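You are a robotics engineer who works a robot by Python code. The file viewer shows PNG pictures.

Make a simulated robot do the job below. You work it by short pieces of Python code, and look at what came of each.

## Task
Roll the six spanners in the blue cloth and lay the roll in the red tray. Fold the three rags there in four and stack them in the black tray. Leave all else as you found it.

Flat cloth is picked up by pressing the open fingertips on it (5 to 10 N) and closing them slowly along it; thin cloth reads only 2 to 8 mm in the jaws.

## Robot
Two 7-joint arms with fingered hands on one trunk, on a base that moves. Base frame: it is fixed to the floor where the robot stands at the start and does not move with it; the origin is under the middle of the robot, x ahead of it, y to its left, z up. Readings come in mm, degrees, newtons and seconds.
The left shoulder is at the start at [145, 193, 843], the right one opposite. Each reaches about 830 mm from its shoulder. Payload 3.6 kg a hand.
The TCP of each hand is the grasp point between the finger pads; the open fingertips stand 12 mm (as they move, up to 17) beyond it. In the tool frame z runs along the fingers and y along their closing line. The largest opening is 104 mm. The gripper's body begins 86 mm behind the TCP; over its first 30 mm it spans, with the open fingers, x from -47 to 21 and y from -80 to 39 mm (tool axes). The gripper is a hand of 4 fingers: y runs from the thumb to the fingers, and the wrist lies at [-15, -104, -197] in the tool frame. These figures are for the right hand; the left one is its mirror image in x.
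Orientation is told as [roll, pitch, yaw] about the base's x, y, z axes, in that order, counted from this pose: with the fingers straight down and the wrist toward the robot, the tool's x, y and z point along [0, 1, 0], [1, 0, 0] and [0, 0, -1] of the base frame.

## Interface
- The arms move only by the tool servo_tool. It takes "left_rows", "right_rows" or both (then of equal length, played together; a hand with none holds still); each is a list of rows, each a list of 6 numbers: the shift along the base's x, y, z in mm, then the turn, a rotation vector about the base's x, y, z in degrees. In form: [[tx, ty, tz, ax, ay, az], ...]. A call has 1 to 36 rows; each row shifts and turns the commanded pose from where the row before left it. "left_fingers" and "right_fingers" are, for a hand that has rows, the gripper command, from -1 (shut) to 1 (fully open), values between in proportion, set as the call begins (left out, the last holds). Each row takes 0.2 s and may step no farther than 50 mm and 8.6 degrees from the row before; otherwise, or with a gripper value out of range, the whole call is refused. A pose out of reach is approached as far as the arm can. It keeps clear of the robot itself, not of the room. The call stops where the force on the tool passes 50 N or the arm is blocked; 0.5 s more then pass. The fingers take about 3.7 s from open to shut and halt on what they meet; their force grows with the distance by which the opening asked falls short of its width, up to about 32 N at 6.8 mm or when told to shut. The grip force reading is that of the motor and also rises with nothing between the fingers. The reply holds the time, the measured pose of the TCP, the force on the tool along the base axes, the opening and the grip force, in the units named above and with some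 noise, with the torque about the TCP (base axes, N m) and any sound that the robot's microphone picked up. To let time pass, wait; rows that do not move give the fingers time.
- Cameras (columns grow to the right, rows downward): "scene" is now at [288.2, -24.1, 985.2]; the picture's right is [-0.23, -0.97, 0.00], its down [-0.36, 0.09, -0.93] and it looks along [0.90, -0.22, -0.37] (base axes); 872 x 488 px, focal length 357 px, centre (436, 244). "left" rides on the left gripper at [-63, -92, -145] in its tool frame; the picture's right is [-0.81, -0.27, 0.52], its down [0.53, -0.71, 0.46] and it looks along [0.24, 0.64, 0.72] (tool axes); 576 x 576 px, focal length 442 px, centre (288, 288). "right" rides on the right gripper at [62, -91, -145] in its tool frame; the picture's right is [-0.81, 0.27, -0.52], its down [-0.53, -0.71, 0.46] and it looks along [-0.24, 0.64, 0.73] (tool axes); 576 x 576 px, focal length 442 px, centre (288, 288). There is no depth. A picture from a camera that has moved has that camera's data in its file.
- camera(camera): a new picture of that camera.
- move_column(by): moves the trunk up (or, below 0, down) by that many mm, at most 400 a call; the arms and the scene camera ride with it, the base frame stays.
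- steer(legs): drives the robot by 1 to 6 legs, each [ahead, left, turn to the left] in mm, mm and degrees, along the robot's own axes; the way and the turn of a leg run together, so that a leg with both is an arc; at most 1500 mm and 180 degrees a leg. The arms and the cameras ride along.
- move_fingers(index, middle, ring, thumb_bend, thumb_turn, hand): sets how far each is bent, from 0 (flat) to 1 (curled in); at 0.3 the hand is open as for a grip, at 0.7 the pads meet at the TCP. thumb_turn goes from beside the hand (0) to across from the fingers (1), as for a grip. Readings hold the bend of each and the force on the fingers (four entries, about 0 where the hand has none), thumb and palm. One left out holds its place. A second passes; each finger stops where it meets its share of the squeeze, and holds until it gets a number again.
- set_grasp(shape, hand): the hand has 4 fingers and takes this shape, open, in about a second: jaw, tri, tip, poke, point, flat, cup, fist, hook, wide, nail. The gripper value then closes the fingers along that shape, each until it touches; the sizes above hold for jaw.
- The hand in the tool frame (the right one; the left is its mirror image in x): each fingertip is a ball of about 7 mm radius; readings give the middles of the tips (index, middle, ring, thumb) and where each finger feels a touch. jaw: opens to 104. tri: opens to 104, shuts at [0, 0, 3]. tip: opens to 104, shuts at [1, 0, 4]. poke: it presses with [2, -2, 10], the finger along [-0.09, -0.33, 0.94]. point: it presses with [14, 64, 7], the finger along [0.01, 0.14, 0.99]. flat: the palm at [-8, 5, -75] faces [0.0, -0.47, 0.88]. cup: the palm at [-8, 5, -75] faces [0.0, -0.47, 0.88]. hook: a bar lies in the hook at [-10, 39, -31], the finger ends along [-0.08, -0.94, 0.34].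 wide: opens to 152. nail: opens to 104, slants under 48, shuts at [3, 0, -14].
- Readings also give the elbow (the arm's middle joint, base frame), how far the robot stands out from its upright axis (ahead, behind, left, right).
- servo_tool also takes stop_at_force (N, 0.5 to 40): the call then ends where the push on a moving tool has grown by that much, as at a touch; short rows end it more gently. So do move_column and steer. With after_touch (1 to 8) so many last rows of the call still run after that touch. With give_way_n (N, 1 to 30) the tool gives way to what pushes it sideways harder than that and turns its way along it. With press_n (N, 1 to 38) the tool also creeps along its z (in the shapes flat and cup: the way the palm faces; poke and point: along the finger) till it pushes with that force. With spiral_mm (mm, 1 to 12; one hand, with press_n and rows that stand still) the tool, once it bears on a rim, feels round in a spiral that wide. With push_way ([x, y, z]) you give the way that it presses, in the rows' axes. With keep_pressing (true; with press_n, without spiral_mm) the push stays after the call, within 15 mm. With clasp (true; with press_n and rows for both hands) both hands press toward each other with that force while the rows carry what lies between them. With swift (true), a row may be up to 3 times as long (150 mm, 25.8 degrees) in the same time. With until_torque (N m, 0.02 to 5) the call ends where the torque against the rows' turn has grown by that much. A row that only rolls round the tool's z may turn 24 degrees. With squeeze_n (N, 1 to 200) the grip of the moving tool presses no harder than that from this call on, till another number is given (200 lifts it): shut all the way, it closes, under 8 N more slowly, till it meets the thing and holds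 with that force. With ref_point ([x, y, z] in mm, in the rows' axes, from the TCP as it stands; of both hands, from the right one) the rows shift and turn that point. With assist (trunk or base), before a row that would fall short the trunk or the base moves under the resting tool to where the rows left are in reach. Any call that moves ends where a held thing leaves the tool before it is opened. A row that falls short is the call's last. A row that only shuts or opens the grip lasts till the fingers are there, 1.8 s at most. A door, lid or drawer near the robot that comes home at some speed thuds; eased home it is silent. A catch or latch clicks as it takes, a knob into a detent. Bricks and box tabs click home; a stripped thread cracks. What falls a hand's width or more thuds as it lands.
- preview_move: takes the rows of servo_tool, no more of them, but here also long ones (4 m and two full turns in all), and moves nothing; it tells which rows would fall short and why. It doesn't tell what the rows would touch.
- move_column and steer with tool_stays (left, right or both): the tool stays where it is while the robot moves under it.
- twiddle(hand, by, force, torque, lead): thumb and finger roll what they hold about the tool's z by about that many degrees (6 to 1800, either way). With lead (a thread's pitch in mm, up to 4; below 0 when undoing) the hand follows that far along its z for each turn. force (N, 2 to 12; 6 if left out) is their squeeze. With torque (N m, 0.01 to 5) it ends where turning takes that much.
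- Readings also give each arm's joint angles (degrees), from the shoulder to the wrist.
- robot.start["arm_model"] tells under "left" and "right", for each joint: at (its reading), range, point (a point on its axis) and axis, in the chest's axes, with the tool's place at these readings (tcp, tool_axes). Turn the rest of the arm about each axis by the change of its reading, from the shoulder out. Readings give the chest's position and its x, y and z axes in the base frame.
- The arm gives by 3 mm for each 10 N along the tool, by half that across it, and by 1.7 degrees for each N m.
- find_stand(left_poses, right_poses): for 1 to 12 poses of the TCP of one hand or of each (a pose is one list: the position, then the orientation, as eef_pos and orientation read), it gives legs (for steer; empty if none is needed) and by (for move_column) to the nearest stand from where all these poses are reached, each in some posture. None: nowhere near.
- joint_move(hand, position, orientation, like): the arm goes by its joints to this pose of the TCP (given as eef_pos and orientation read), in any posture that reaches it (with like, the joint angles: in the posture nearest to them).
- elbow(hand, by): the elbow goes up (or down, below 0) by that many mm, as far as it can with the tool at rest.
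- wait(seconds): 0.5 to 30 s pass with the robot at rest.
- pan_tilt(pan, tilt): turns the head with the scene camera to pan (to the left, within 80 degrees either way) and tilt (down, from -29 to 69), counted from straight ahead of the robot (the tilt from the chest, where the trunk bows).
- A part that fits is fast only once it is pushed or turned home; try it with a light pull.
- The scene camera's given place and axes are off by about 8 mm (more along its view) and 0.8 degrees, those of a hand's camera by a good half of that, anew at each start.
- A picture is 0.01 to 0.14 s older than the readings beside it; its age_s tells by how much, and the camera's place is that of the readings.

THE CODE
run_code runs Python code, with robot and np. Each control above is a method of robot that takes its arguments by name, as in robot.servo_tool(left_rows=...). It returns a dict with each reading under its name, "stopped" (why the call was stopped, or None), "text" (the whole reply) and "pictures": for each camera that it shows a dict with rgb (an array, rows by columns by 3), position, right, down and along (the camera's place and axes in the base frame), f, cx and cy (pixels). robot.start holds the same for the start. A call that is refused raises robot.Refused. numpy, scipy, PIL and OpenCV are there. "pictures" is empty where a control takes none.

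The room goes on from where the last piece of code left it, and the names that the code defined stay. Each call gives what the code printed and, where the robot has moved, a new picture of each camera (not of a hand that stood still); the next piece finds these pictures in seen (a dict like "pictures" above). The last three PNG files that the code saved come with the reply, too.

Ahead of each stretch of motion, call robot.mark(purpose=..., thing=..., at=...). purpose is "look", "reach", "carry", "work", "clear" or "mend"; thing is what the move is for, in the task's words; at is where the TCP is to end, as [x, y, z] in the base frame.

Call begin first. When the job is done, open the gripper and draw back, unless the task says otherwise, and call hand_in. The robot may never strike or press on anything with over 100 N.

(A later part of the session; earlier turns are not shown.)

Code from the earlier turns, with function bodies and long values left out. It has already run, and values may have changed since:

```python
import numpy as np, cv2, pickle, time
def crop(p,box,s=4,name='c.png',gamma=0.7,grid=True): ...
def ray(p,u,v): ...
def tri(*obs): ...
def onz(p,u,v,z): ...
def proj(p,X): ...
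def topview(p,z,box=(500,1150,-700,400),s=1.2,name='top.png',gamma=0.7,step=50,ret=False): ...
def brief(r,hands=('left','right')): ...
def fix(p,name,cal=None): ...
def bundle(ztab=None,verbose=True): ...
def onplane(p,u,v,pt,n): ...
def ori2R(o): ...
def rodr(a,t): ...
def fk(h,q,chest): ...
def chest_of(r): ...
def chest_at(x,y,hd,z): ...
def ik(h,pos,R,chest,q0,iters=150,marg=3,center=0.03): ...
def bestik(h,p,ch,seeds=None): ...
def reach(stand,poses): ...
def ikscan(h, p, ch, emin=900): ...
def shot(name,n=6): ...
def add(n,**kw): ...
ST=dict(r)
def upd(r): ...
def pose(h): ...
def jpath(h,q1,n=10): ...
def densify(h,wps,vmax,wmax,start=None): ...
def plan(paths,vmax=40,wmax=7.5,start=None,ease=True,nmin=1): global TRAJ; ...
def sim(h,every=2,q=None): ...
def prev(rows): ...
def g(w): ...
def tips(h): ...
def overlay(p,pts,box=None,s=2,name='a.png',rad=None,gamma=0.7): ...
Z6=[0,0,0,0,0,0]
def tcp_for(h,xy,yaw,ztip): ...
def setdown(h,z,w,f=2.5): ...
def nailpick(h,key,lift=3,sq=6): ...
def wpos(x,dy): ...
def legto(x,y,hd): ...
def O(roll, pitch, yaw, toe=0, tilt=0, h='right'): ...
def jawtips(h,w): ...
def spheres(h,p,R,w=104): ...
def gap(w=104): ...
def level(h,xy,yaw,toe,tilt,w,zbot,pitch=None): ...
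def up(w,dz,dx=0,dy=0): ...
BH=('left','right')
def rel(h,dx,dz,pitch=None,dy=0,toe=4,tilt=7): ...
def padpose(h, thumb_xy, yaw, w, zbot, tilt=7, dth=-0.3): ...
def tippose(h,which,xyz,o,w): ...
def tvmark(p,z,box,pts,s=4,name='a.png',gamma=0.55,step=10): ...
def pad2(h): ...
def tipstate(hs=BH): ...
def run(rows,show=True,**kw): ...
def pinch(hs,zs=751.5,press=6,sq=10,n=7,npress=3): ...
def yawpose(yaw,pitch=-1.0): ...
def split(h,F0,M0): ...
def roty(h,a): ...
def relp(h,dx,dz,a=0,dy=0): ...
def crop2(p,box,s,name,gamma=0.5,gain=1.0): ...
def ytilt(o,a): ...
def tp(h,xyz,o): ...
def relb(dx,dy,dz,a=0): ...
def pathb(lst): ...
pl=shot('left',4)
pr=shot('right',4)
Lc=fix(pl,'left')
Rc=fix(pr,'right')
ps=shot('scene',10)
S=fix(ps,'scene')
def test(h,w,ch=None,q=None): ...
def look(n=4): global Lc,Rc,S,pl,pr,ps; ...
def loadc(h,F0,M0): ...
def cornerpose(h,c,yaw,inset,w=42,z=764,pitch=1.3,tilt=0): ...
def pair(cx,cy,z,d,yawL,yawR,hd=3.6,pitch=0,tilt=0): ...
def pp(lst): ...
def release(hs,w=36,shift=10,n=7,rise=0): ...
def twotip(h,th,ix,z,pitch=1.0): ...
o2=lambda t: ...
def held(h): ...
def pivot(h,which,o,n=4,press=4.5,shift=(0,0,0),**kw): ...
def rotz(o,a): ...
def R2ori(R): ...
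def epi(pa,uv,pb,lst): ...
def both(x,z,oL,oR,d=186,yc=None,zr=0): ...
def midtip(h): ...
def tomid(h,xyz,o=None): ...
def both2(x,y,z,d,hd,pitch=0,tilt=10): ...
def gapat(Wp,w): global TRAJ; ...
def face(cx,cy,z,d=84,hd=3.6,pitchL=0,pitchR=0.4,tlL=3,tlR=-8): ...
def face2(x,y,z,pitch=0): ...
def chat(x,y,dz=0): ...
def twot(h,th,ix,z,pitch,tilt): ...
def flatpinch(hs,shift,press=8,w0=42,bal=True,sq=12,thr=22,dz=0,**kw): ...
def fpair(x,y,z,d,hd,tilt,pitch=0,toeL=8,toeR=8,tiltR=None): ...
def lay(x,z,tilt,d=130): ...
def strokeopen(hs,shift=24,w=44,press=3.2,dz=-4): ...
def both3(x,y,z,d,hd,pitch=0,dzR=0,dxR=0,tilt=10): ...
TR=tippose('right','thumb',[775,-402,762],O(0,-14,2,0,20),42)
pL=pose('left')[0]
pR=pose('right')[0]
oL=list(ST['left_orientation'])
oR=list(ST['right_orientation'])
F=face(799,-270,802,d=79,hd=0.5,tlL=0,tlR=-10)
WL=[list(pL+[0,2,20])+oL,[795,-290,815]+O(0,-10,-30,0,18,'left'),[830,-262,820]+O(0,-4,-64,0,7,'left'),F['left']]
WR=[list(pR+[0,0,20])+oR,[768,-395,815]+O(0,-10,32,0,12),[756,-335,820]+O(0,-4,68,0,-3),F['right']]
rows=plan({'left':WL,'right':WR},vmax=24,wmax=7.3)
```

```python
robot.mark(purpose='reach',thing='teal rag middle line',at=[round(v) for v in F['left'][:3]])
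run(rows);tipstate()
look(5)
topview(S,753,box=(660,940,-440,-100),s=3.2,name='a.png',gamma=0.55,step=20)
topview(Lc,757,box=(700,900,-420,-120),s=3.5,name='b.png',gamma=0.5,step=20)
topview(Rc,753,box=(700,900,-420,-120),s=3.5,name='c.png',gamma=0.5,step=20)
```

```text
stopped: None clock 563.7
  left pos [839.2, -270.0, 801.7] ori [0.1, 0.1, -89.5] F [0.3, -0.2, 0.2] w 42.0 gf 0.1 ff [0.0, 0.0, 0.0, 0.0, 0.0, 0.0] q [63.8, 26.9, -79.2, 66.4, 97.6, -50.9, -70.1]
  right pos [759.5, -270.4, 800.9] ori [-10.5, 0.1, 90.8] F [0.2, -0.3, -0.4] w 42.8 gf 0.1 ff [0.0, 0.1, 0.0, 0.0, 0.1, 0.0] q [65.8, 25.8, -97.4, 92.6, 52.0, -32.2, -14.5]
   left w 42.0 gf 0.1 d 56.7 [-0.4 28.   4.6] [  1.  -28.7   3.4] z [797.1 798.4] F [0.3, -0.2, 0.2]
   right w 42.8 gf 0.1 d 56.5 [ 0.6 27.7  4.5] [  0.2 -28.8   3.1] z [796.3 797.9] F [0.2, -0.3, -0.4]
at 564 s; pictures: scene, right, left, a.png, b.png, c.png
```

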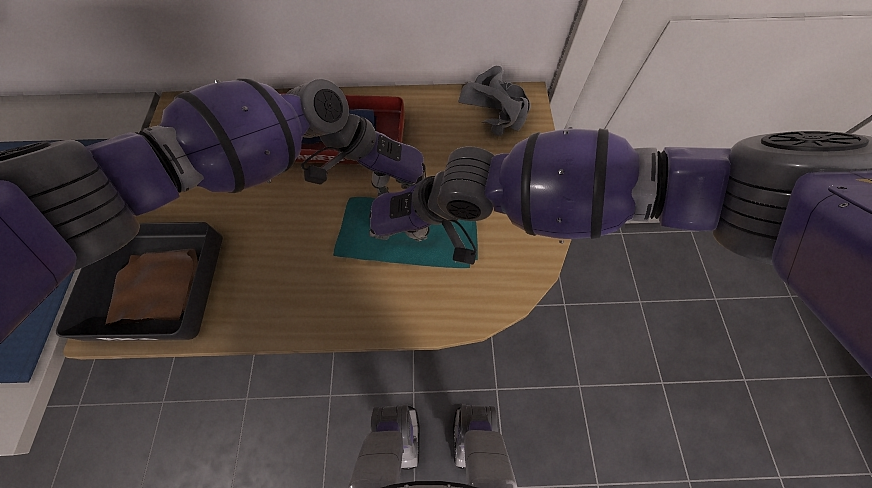

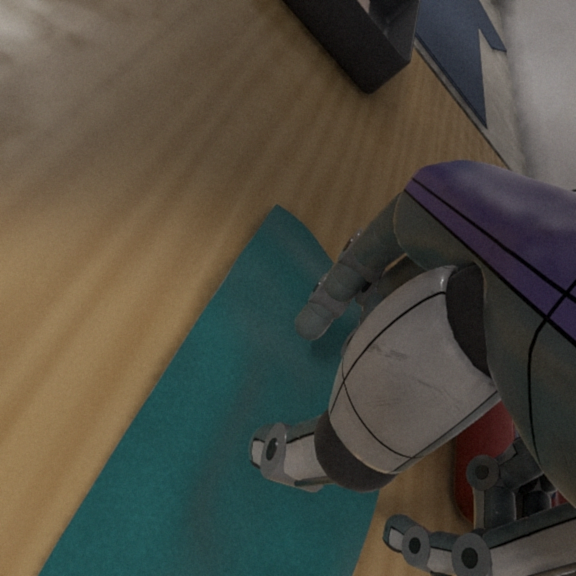

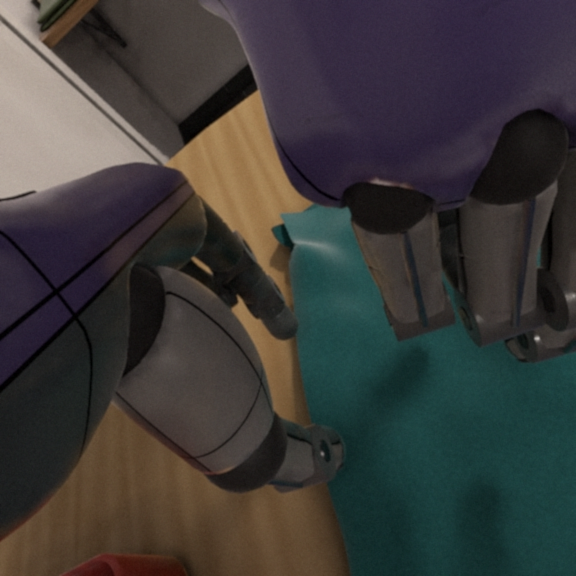

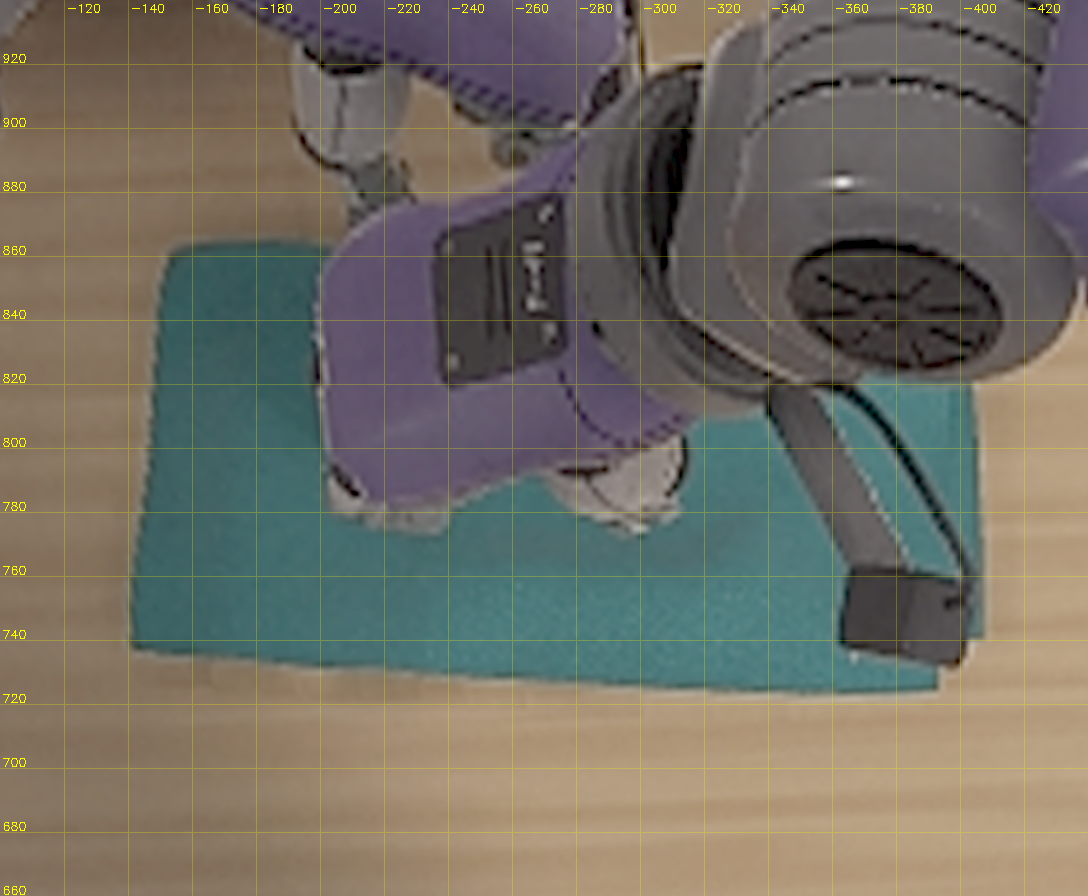

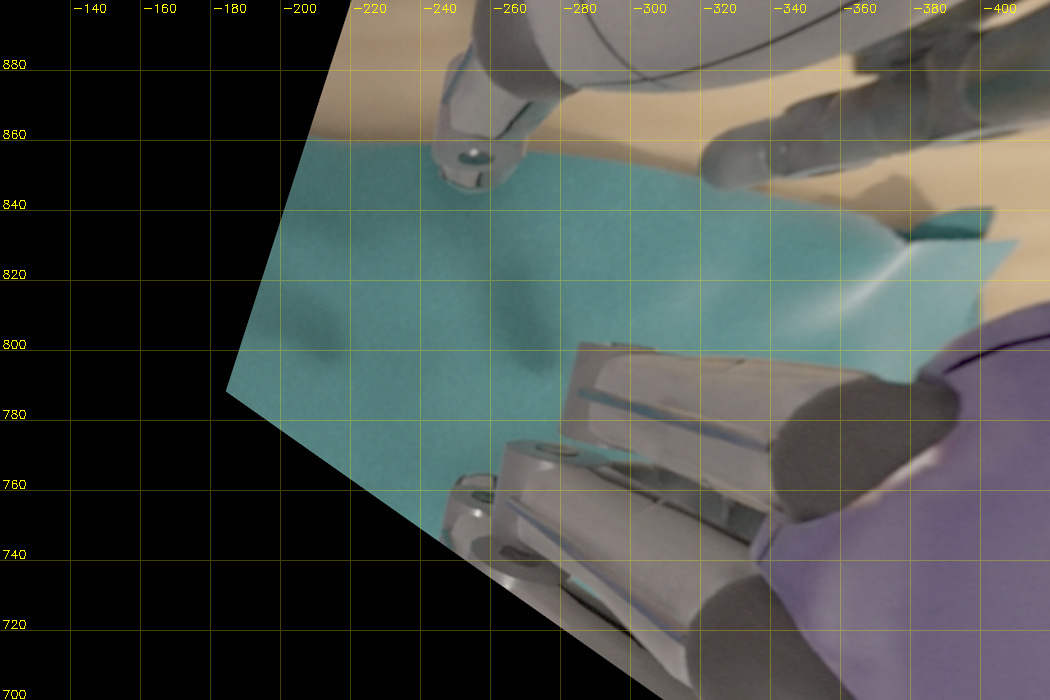

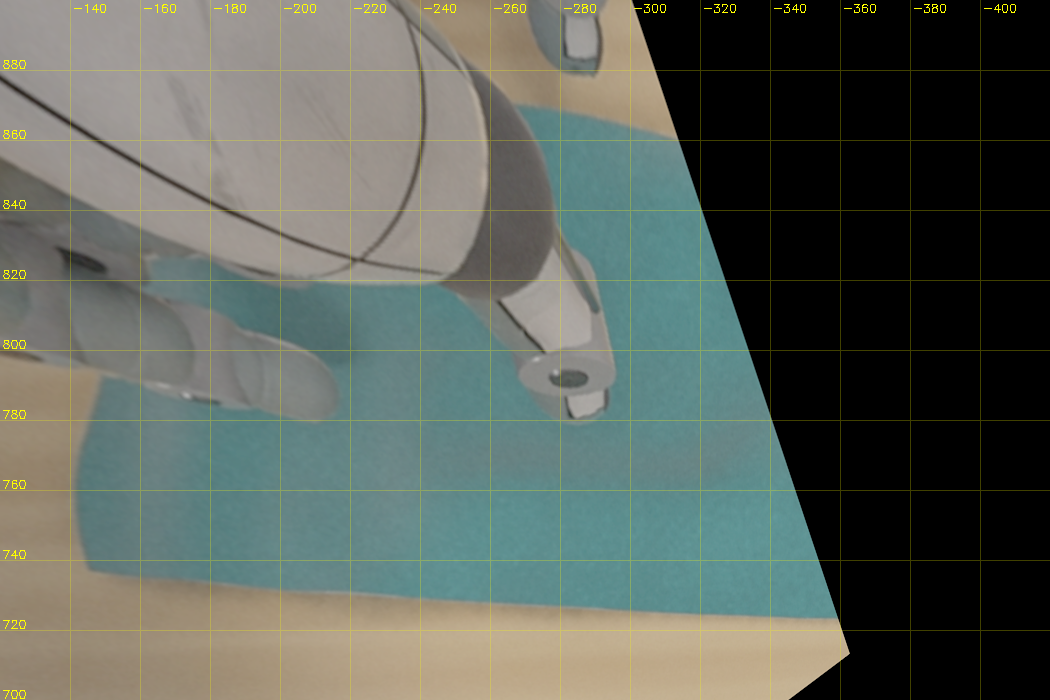

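```python
TL=tomid('left',[832,-274,764],O(0,-0.6,-93,0,2,'left'));TR=tomid('right',[756,-272,764],O(0,-0.4,87,0,-10,'right'))
rows=plan({'left':[TL],'right':[TR]},vmax=14);gap(42)
robot.mark(purpose='work',thing='teal rag',at=[round(v) for v in TL[:3]])
run(rows,show=False);print(tips('left')[[0,3]].round(1),tips('right')[[0,3]].round(1))
flatpinch(BH,shift=3,press=8.5,w0=42,push_way=[0,0,-1])
print(held('left'),held('right'),midtip('left'),midtip('right'))
look(3)
topview(S,753,box=(660,940,-440,-100),s=3.2,name='a.png',gamma=0.55,step=20)
```

```text
min gap between hands 31 mm at row 3, end 31
[[ 829.3 -302.3  763.5]
 [ 833.8 -245.7  764.1]] [[ 756.6 -244.1  762.8]
 [ 753.6 -300.6  764. ]]
   load {'left': (-8, 11.7), 'right': (-20, 12.1)}
   left w 42.0 gf 0.1 d 55.9 [ 0.2 27.2  4.2] [  1.  -28.7   3.4] z [759.6 759.8] F [-1.0, 0.4, 12.0]
   right w 43.3 gf 0.2 d 57.8 [ 0.6 27.7  4.5] [ -0.3 -30.1   3. ] z [758.1 759.7] F [-1.3, -1.8, 11.7]
   left w 4.8 gf 0.5 d 16.7 [-1.3  5.9  3. ] [ -0.4 -10.8   2.8] z [760.3 760.3] F [-1.7, 0.9, 9.1]
   right w 9.4 gf 0.5 d 19.2 [1.2 7.9 3.3] [ -1.2 -11.1   2.3] z [759.  760.3] F [-0.5, -1.5, 9.0]
   left w 4.8 gf 11.7 d 14.7 [-2.9  5.   2.9] [-1.2 -9.6  3.5] z [760.5 759.6] F [0.3, -0.1, 4.5]
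   right w 5.7 gf 12.2 d 15.9 [2.5 6.  3.4] [-0.6 -9.5  2.1] z [759.4 761.2] F [0.8, -1.5, 6.4]
True True [ 829.96118382 -274.42290509  760.04957965] [ 755.64256552 -271.01070854  760.32072177]
at 570 s; pictures: scene, right, left, a.png
```

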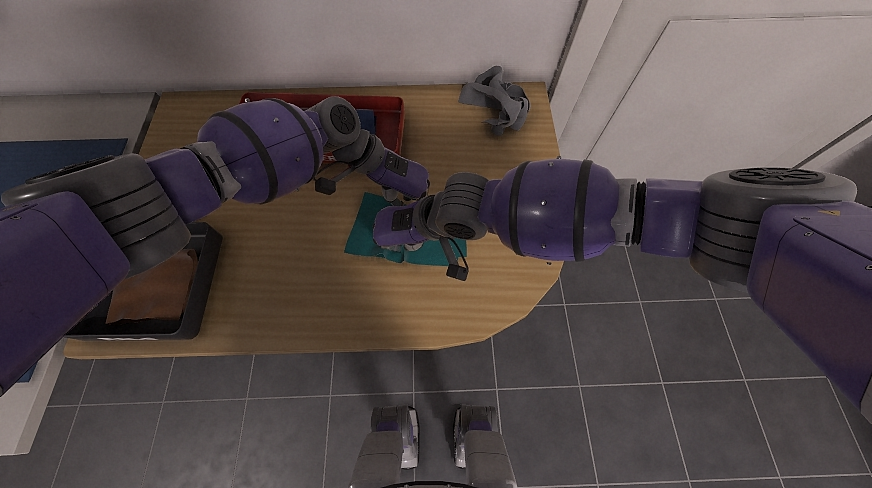

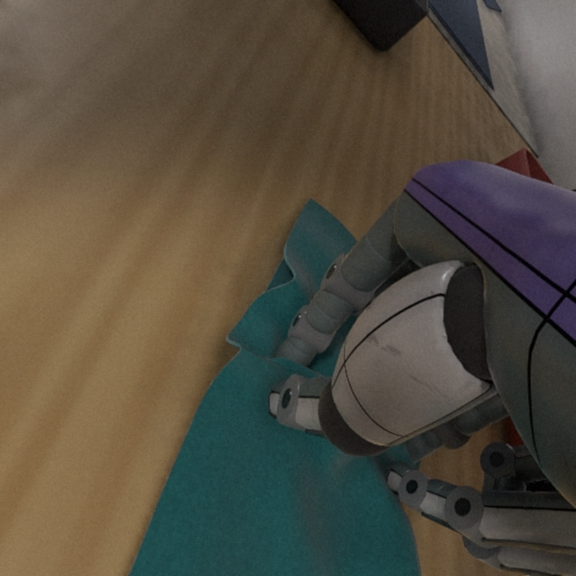

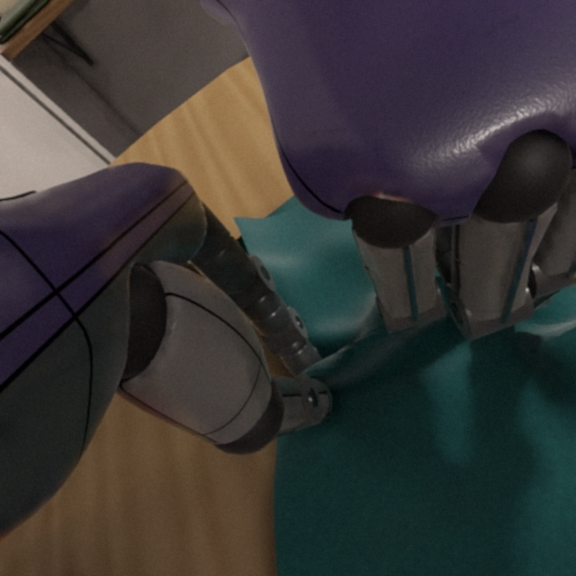

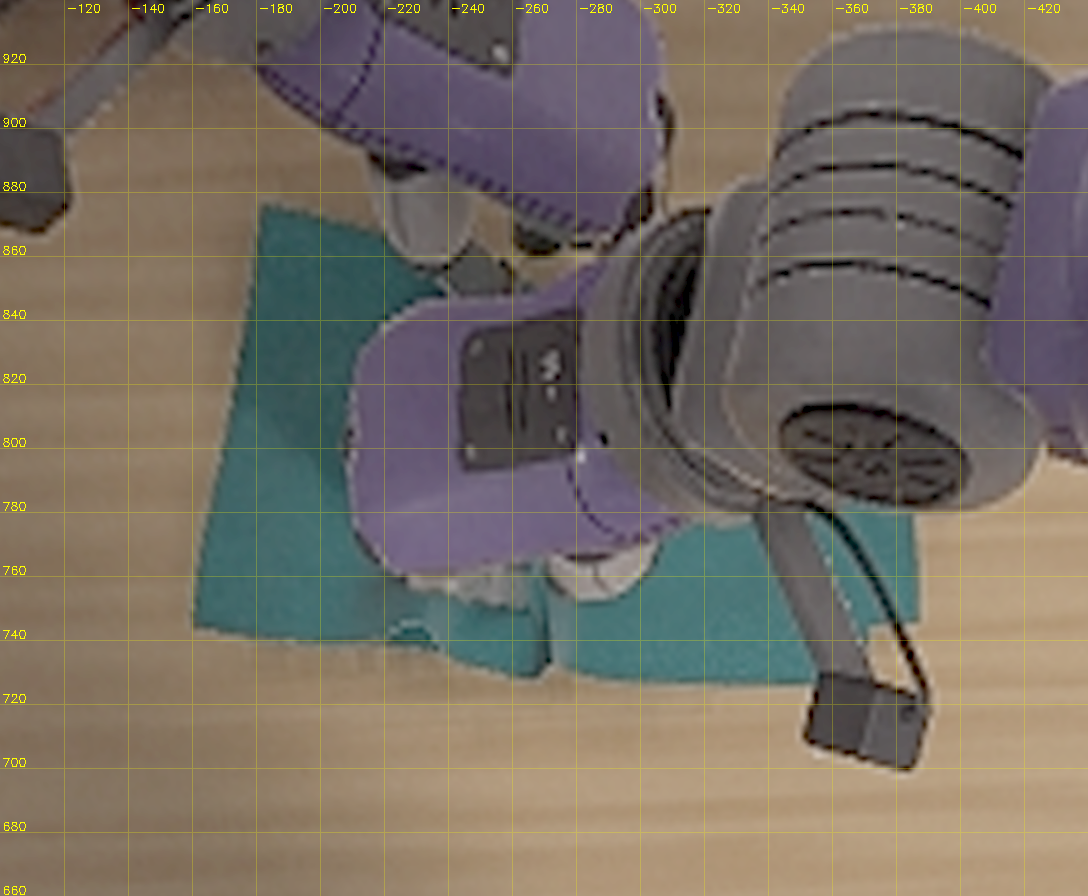

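```python
pL=pose('left')[0];pR=pose('right')[0];c=(pL+pR)/2;D2=np.linalg.norm((pL-pR)[:2]);hd0=np.degrees(np.arctan2(pL[1]-pR[1],pL[0]-pR[0]));print(pL,pR,D2,hd0)
def face2(x,y,z,hd=3.6,pitch=0): return face(x,y,z,d=D2+0.3,hd=hd,pitchL=pitch,pitchR=-pitch,tlL=2,tlR=-9)
W=pp([face2(c[0],c[1],800,hd0),face2(c[0]-5,c[1]+4,860,hd0+1),face2(c[0]-35,c[1]+40,895,2),face2(714,-176,890,3.1)])
rows=plan(W,vmax=18);gap(10);prev(rows)
robot.mark(purpose='work',thing='teal rag',at=[751,-174,890])
run(rows);tipstate()
```

```text
[ 832.  -276.8  763.2] [ 756.2 -269.3  763.2] 76.1701385058475 -5.650715140212418
min gap between hands 30 mm at row 8, end 30
preview: 14 rows: every row is in reach
left fingertips at the last pose, as now bent (base frame): [[748.0, -179.0, 885.0], [761.0, -170.0, 945.0], [778.0, -166.0, 951.0], [749.0, -164.0, 885.0]]
right fingertips at the last pose, as now bent (base frame): [[671.0, -172.0, 883.0], [675.0, -181.0, 945.0], [690.0, -184.0, 954.0], [676.0, -188.0, 885.0]]
stopped: None clock 573.4
  left pos [751.8, -173.3, 887.9] ori [-2.0, -0.2, -86.9] F [-0.5, -0.1, 0.0] w 4.6 gf 12.2 ff [0.1, 0.0, 0.1, 0.0, 0.0, 0.0] q [62.1, 55.9, -75.1, 101.7, 97.4, -53.2, -58.2]
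  right pos [674.4, -178.0, 886.8] ori [-8.5, -0.1, 93.2] F [0.8, -0.2, -0.6] w 4.4 gf 11.8 ff [0.1, 0.0, 0.1, 0.0, 0.0, 0.0] q [65.3, 14.9, -92.0, 107.4, 41.3, -53.4, 3.7]
   left w 4.6 gf 12.2 d 15.6 [-2.9  5.   2.9] [ -0.9 -10.5   2.4] z [885.1 885.5] F [-0.5, -0.1, 0.0]
   right w 4.4 gf 11.8 d 15.0 [3.5 4.7 4.6] [-0.6 -9.5  2.1] z [881.7 884.8] F [0.8, -0.2, -0.6]
at 573 s; pictures: scene, right, left
```

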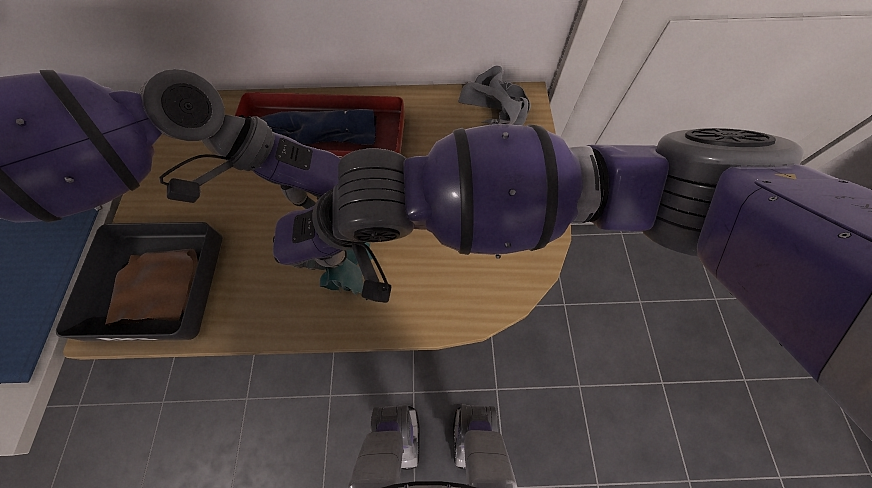

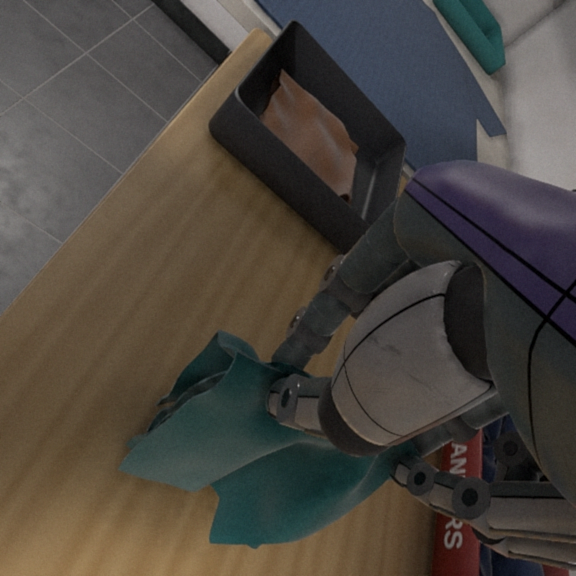

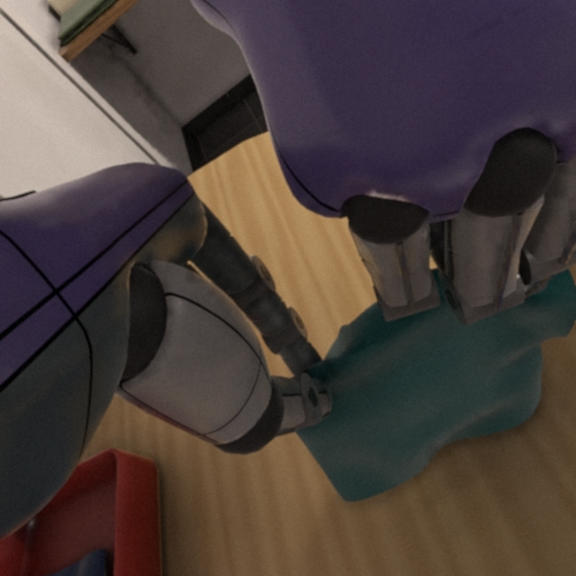

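```python
look(2)
crop2(pl,(280,240,576,576),3,'b.png',gamma=0.5,gain=1.2)
crop2(pr,(80,310,440,576),3,'a.png',gamma=0.5,gain=1.2)
crop2(ps,(290,190,400,310),8,'c.png',gamma=0.5,gain=1.2)
```

```text
at 574 s; pictures: b.png, a.png, c.png
```

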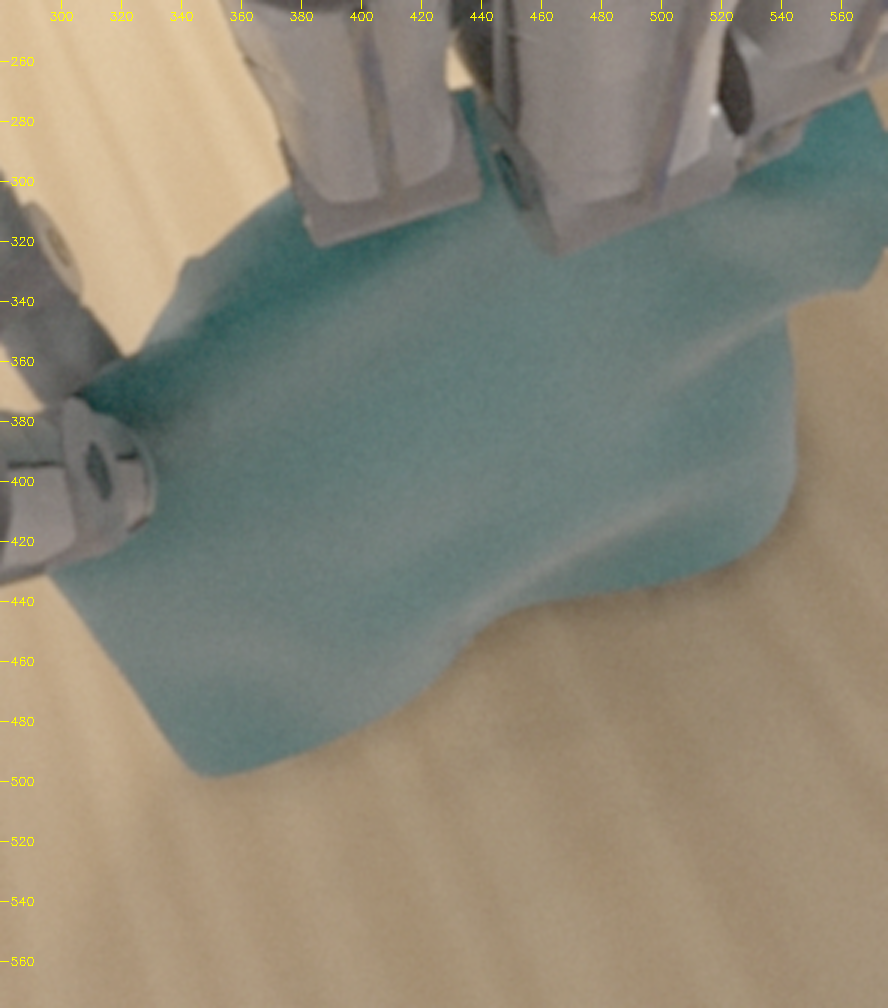

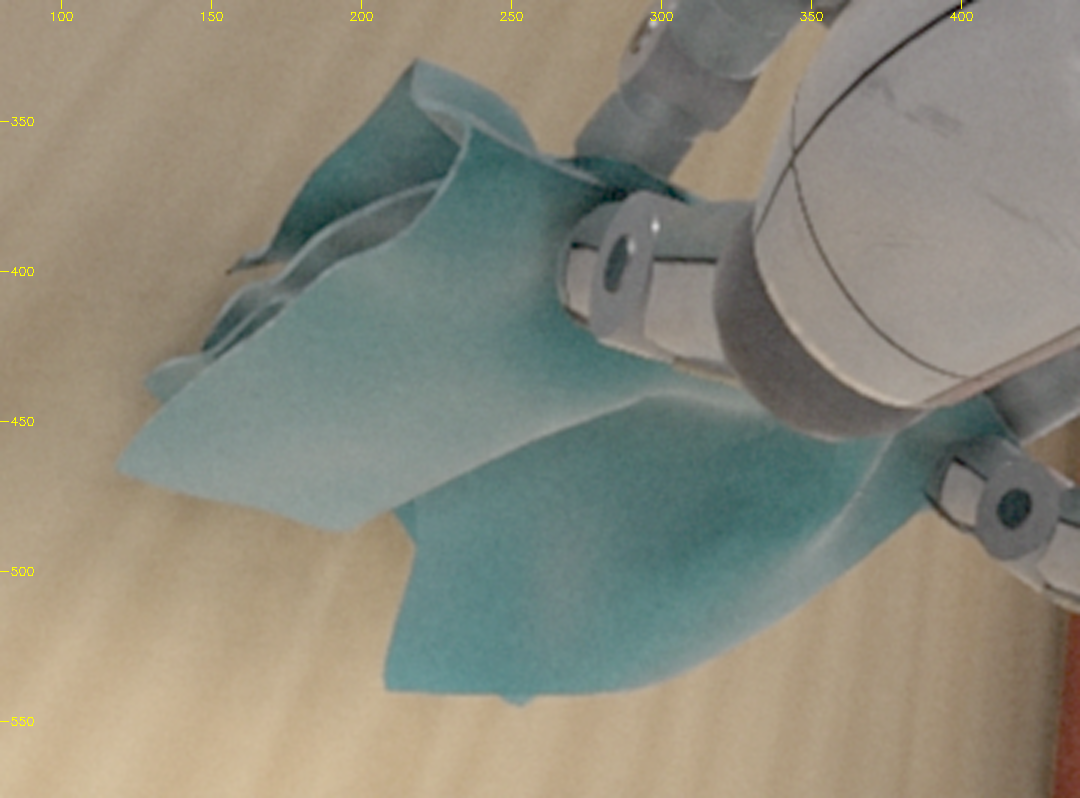

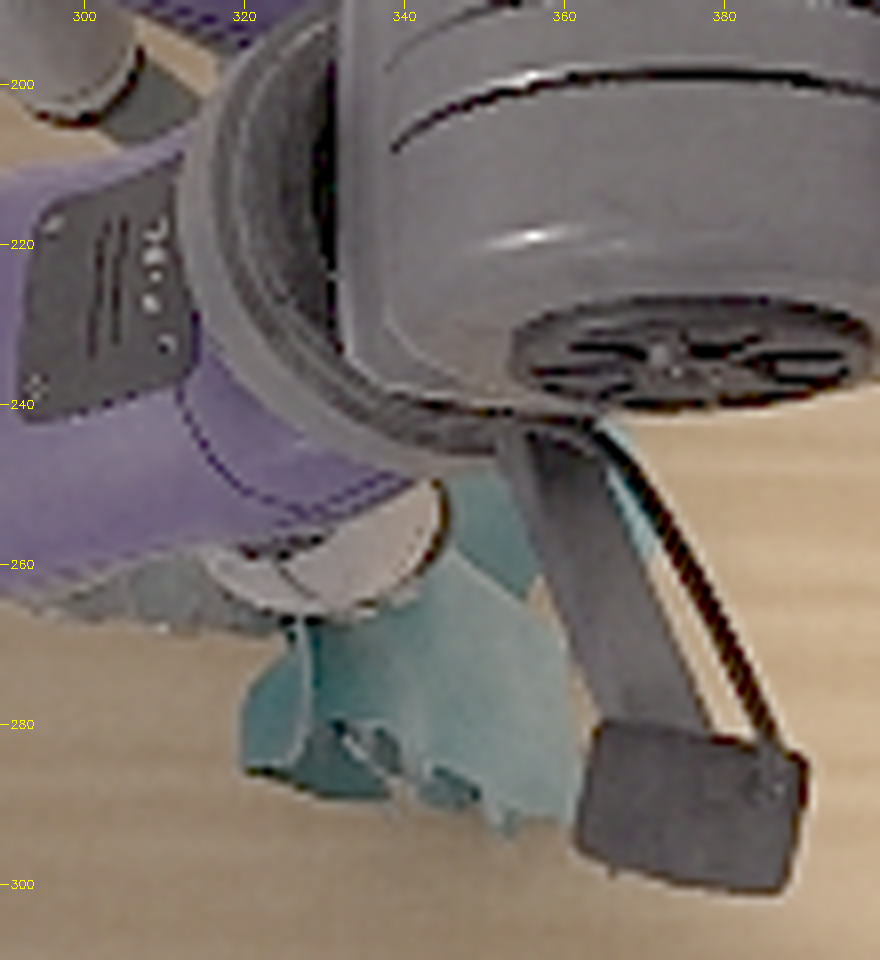

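```python
leg=legto(348,-105,3.4);print(leg)
robot.mark(purpose='carry',thing='teal rag',at=[700,206,784])
r=upd(robot.steer(legs=[leg]));print(r['stopped'],ST['robot x, y, heading']);tipstate();print(pose('left')[0],pose('right')[0],ST['left_orientation'],ST['right_orientation'])
look(2)
topview(S,796,box=(520,860,-40,340),s=2.8,name='a.png',gamma=0.5,step=20)
```

```text
[-29.0, 238.0, 0.3]
None [349.2, -111.0, 3.2]
   left w 4.6 gf 11.8 d 15.6 [-2.9  5.   2.9] [ -0.9 -10.5   2.4] z [884.9 885.3] F [-0.6, -0.3, 0.1]
   right w 4.4 gf 11.6 d 15.0 [3.5 4.7 4.6] [-0.6 -9.5  2.1] z [882.1 885.2] F [0.7, -0.1, -0.3]
[708.4  61.  887.7] [631.5  56.1 887.2] [-2.1, -0.2, -86.7] [-8.5, -0.2, 93.5]
at 577 s; pictures: scene, right, left, a.png
```

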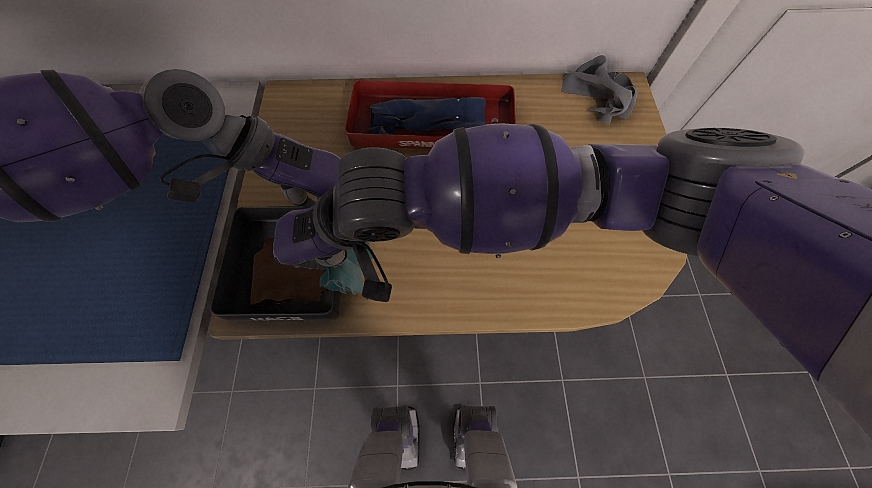

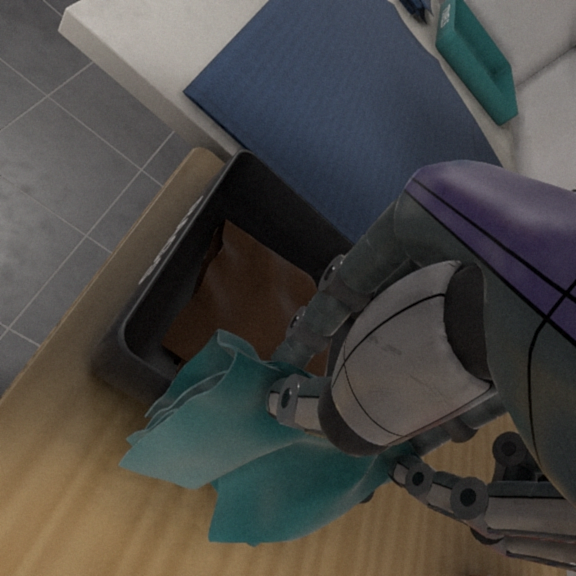

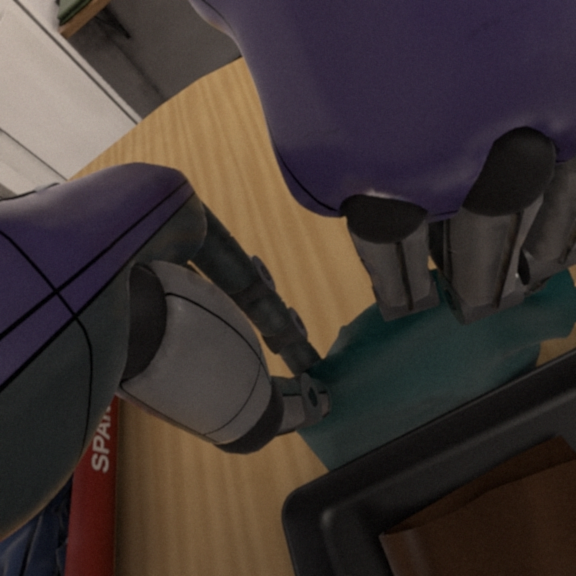

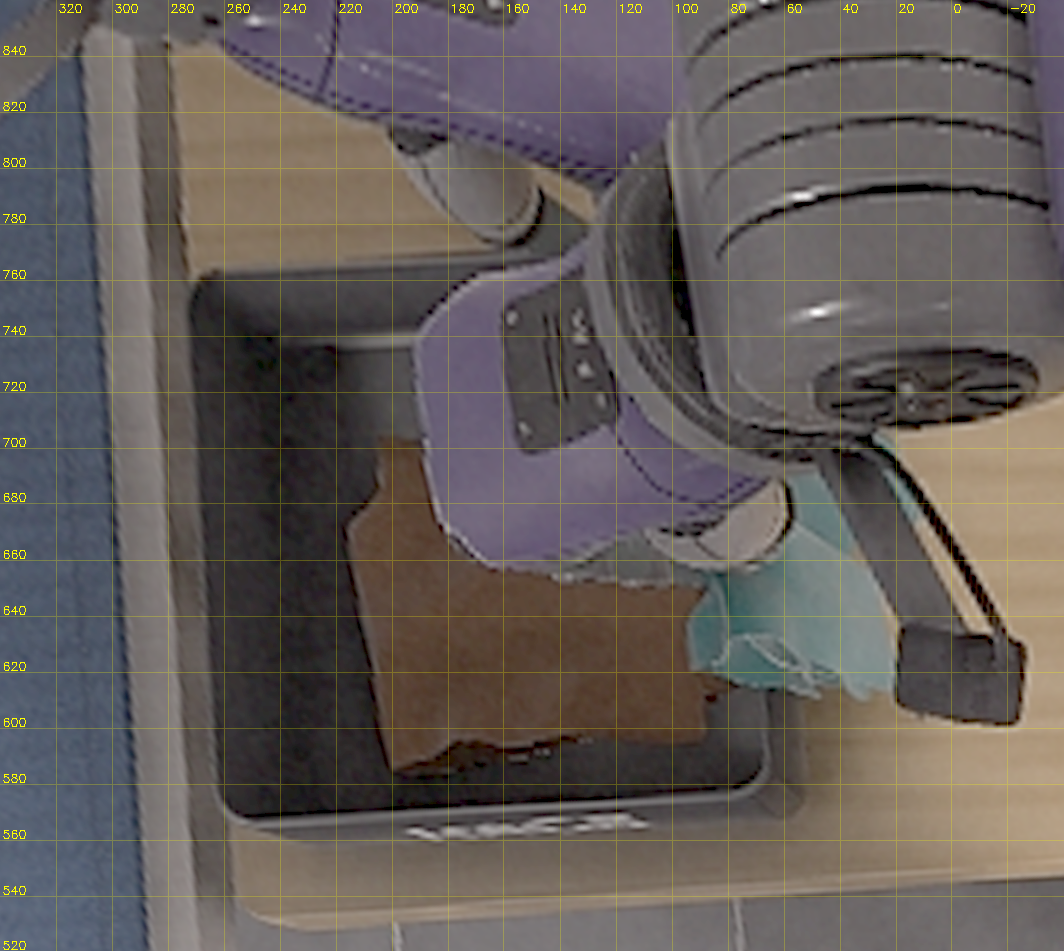

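```python
W=pp([face2(670,120,864),face2(668,166,843),face2(667,191,815),face2(667,204,786)])
rows=plan(W,vmax=15);gap(10);prev(rows)
run(rows);tipstate()
look(3)
topview(S,768,box=(540,800,40,300),s=4,name='a.png',gamma=0.5,step=20)
```

```text
min gap between hands 30 mm at row 6, end 30
preview: 13 rows: every row is in reach
left fingertips at the last pose, as now bent (base frame): [[701.0, 201.0, 783.0], [715.0, 209.0, 844.0], [732.0, 212.0, 851.0], [703.0, 216.0, 783.0]]
right fingertips at the last pose, as now bent (base frame): [[625.0, 207.0, 781.0], [628.0, 200.0, 845.0], [643.0, 199.0, 855.0], [630.0, 192.0, 784.0]]
stopped: None clock 579.9
  left pos [704.6, 207.0, 786.4] ori [-2.1, -0.3, -86.7] F [-0.9, -0.5, 1.0] w 4.6 gf 11.8 ff [0.1, 0.0, 0.1, 0.0, 0.1, 0.1] q [51.7, 55.8, -71.1, 70.1, 115.4, -58.1, -98.6]
  right pos [628.3, 202.3, 786.3] ori [-8.9, 0.0, 93.6] F [0.6, -0.2, -0.4] w 4.4 gf 11.7 ff [0.0, 0.0, 0.0, 0.1, 0.0, 0.0] q [54.7, -16.0, -93.2, 57.9, 42.0, -38.3, -10.7]
   left w 4.6 gf 11.8 d 15.6 [-2.9  5.   2.9] [ -0.9 -10.5   2.4] z [783.6 784. ] F [-0.9, -0.5, 1.0]
   right w 4.4 gf 11.7 d 15.0 [3.5 4.7 4.6] [-0.6 -9.5  2.1] z [781.2 784.3] F [0.6, -0.2, -0.4]
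at 580 s; pictures: scene, right, left, a.png
```

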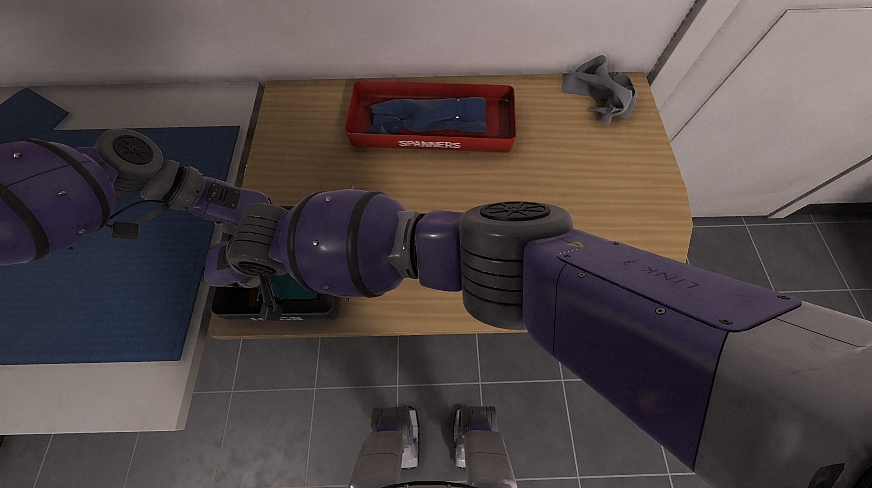

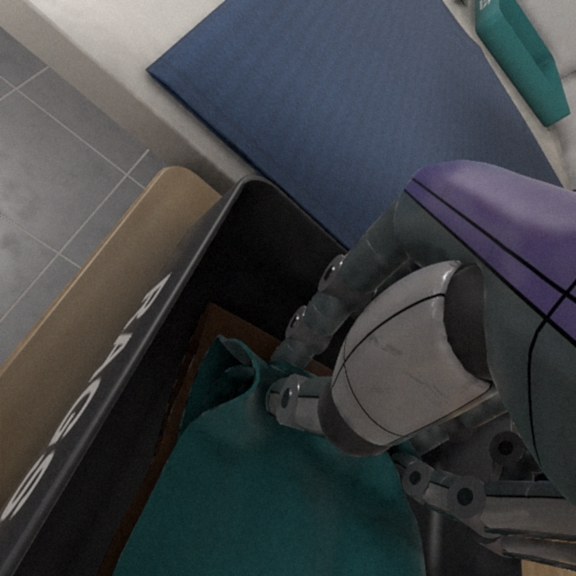

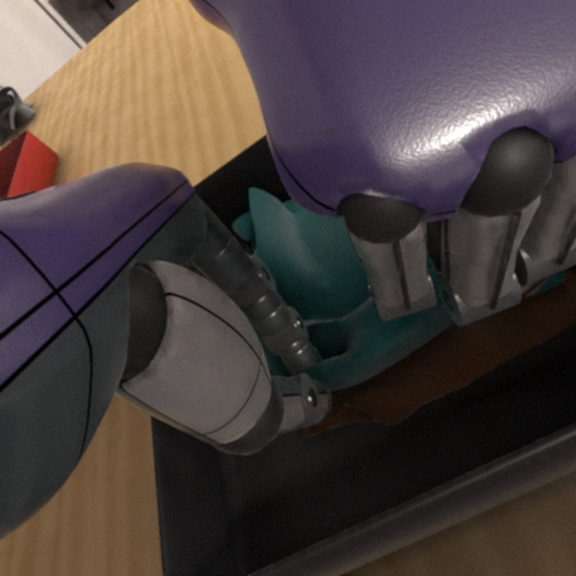

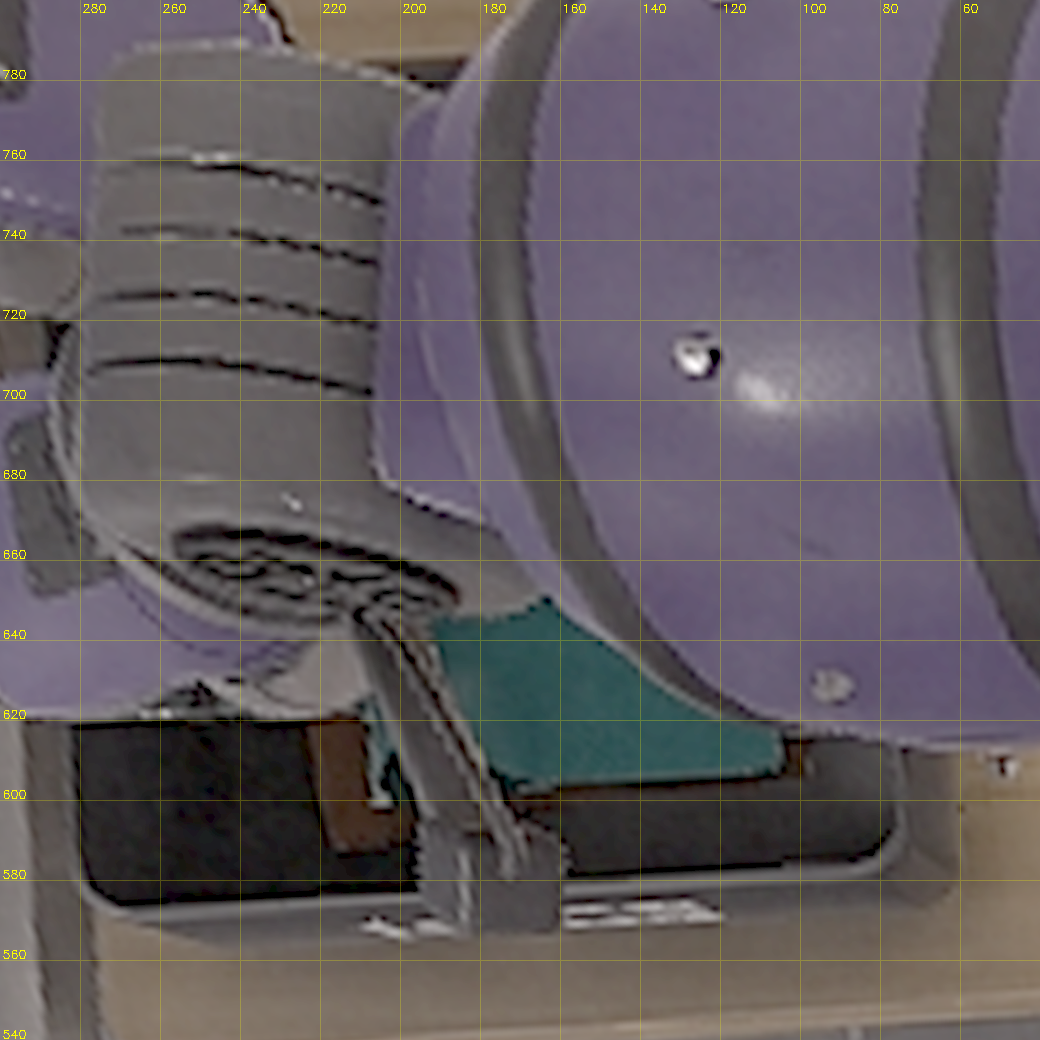

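```python
pL=pose('left')[0];pR=pose('right')[0];oL=list(ST['left_orientation']);oR=list(ST['right_orientation'])
r0={h+'_rows':[[0,2.2,0.5,0,0,0]]*3+[[0,2.2,4,0,0,0]] for h in BH}
st={'left':(pL+[0,8.8,5.5],ori2R(oL)),'right':(pR+[0,8.8,5.5],ori2R(oR))}
WL=[list(pL+[2,9,50])+oL,[722,185,890]+O(0,0,-78,0,6,'left'),[738,125,905]+O(0,0,-60,0,12,'left'),[740,60,915]+O(0,0,-42,0,20,'left')]
WR=[list(pR+[-2,7,50])+oR,[628,135,880]+O(0,0,84,0,-5),[680,-20,890]+O(0,0,52,0,0),[770,-170,885]+O(0,-10,15,0,0)]
r1=plan({'left':WL,'right':WR},vmax=30,wmax=7.3,start=st)
gap(42)
rows={k:r0[k]+r1[k] for k in r0};prev(rows)
robot.mark(purpose='clear',thing='teal rag',at=[770,-170,885])
run(rows,left_fingers=g(34),right_fingers=g(40));tipstate()
look(6)
topview(S,772,box=(540,800,40,300),s=4,name='a.png',gamma=0.5,step=20)
crop2(ps,(545,40,665,140),10,'b.png',gamma=0.7,gain=1.2)
```

```text
min gap between hands 30 mm at row 0, end 177
preview: 21 rows: every row is in reach
left fingertips at the last pose, as now bent (base frame): [[741.0, 53.0, 913.0], [757.0, 81.0, 967.0], [768.0, 96.0, 968.0], [731.0, 65.0, 913.0]]
right fingertips at the last pose, as now bent (base frame): [[775.0, -165.0, 882.0], [761.0, -182.0, 943.0], [762.0, -198.0, 949.0], [761.0, -173.0, 881.0]]
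stopped: None clock 584.7
  left pos [740.2, 60.1, 914.5] ori [-20.1, 0.4, -42.0] F [-0.5, -0.6, 0.1] w 34.2 gf 0.1 ff [0.0, 0.0, 0.0, 0.0, 0.0, 0.0] q [62.7, 59.8, -74.9, 103.1, 92.7, -40.4, -9.7]
  right pos [769.9, -170.1, 884.8] ori [-0.1, -9.8, 14.9] F [0.0, -0.4, -0.4] w 39.7 gf 0.2 ff [0.0, 0.0, 0.0, 0.0, 0.0, 0.0] q [37.2, 41.1, -61.0, 119.4, 1.5, -66.2, 59.9]
   left w 34.2 gf 0.1 d 50.3 [ 0.7 24.4  4. ] [  0.2 -25.9   2.9] z [910.3 911.9] F [-0.5, -0.6, 0.1]
   right w 39.7 gf 0.2 d 56.7 [ 0.1 27.7  4.1] [  0.1 -29.    3.4] z [885.5 876.5] F [0.0, -0.4, -0.4]
at 585 s; pictures: scene, right, left, a.png, b.png
```

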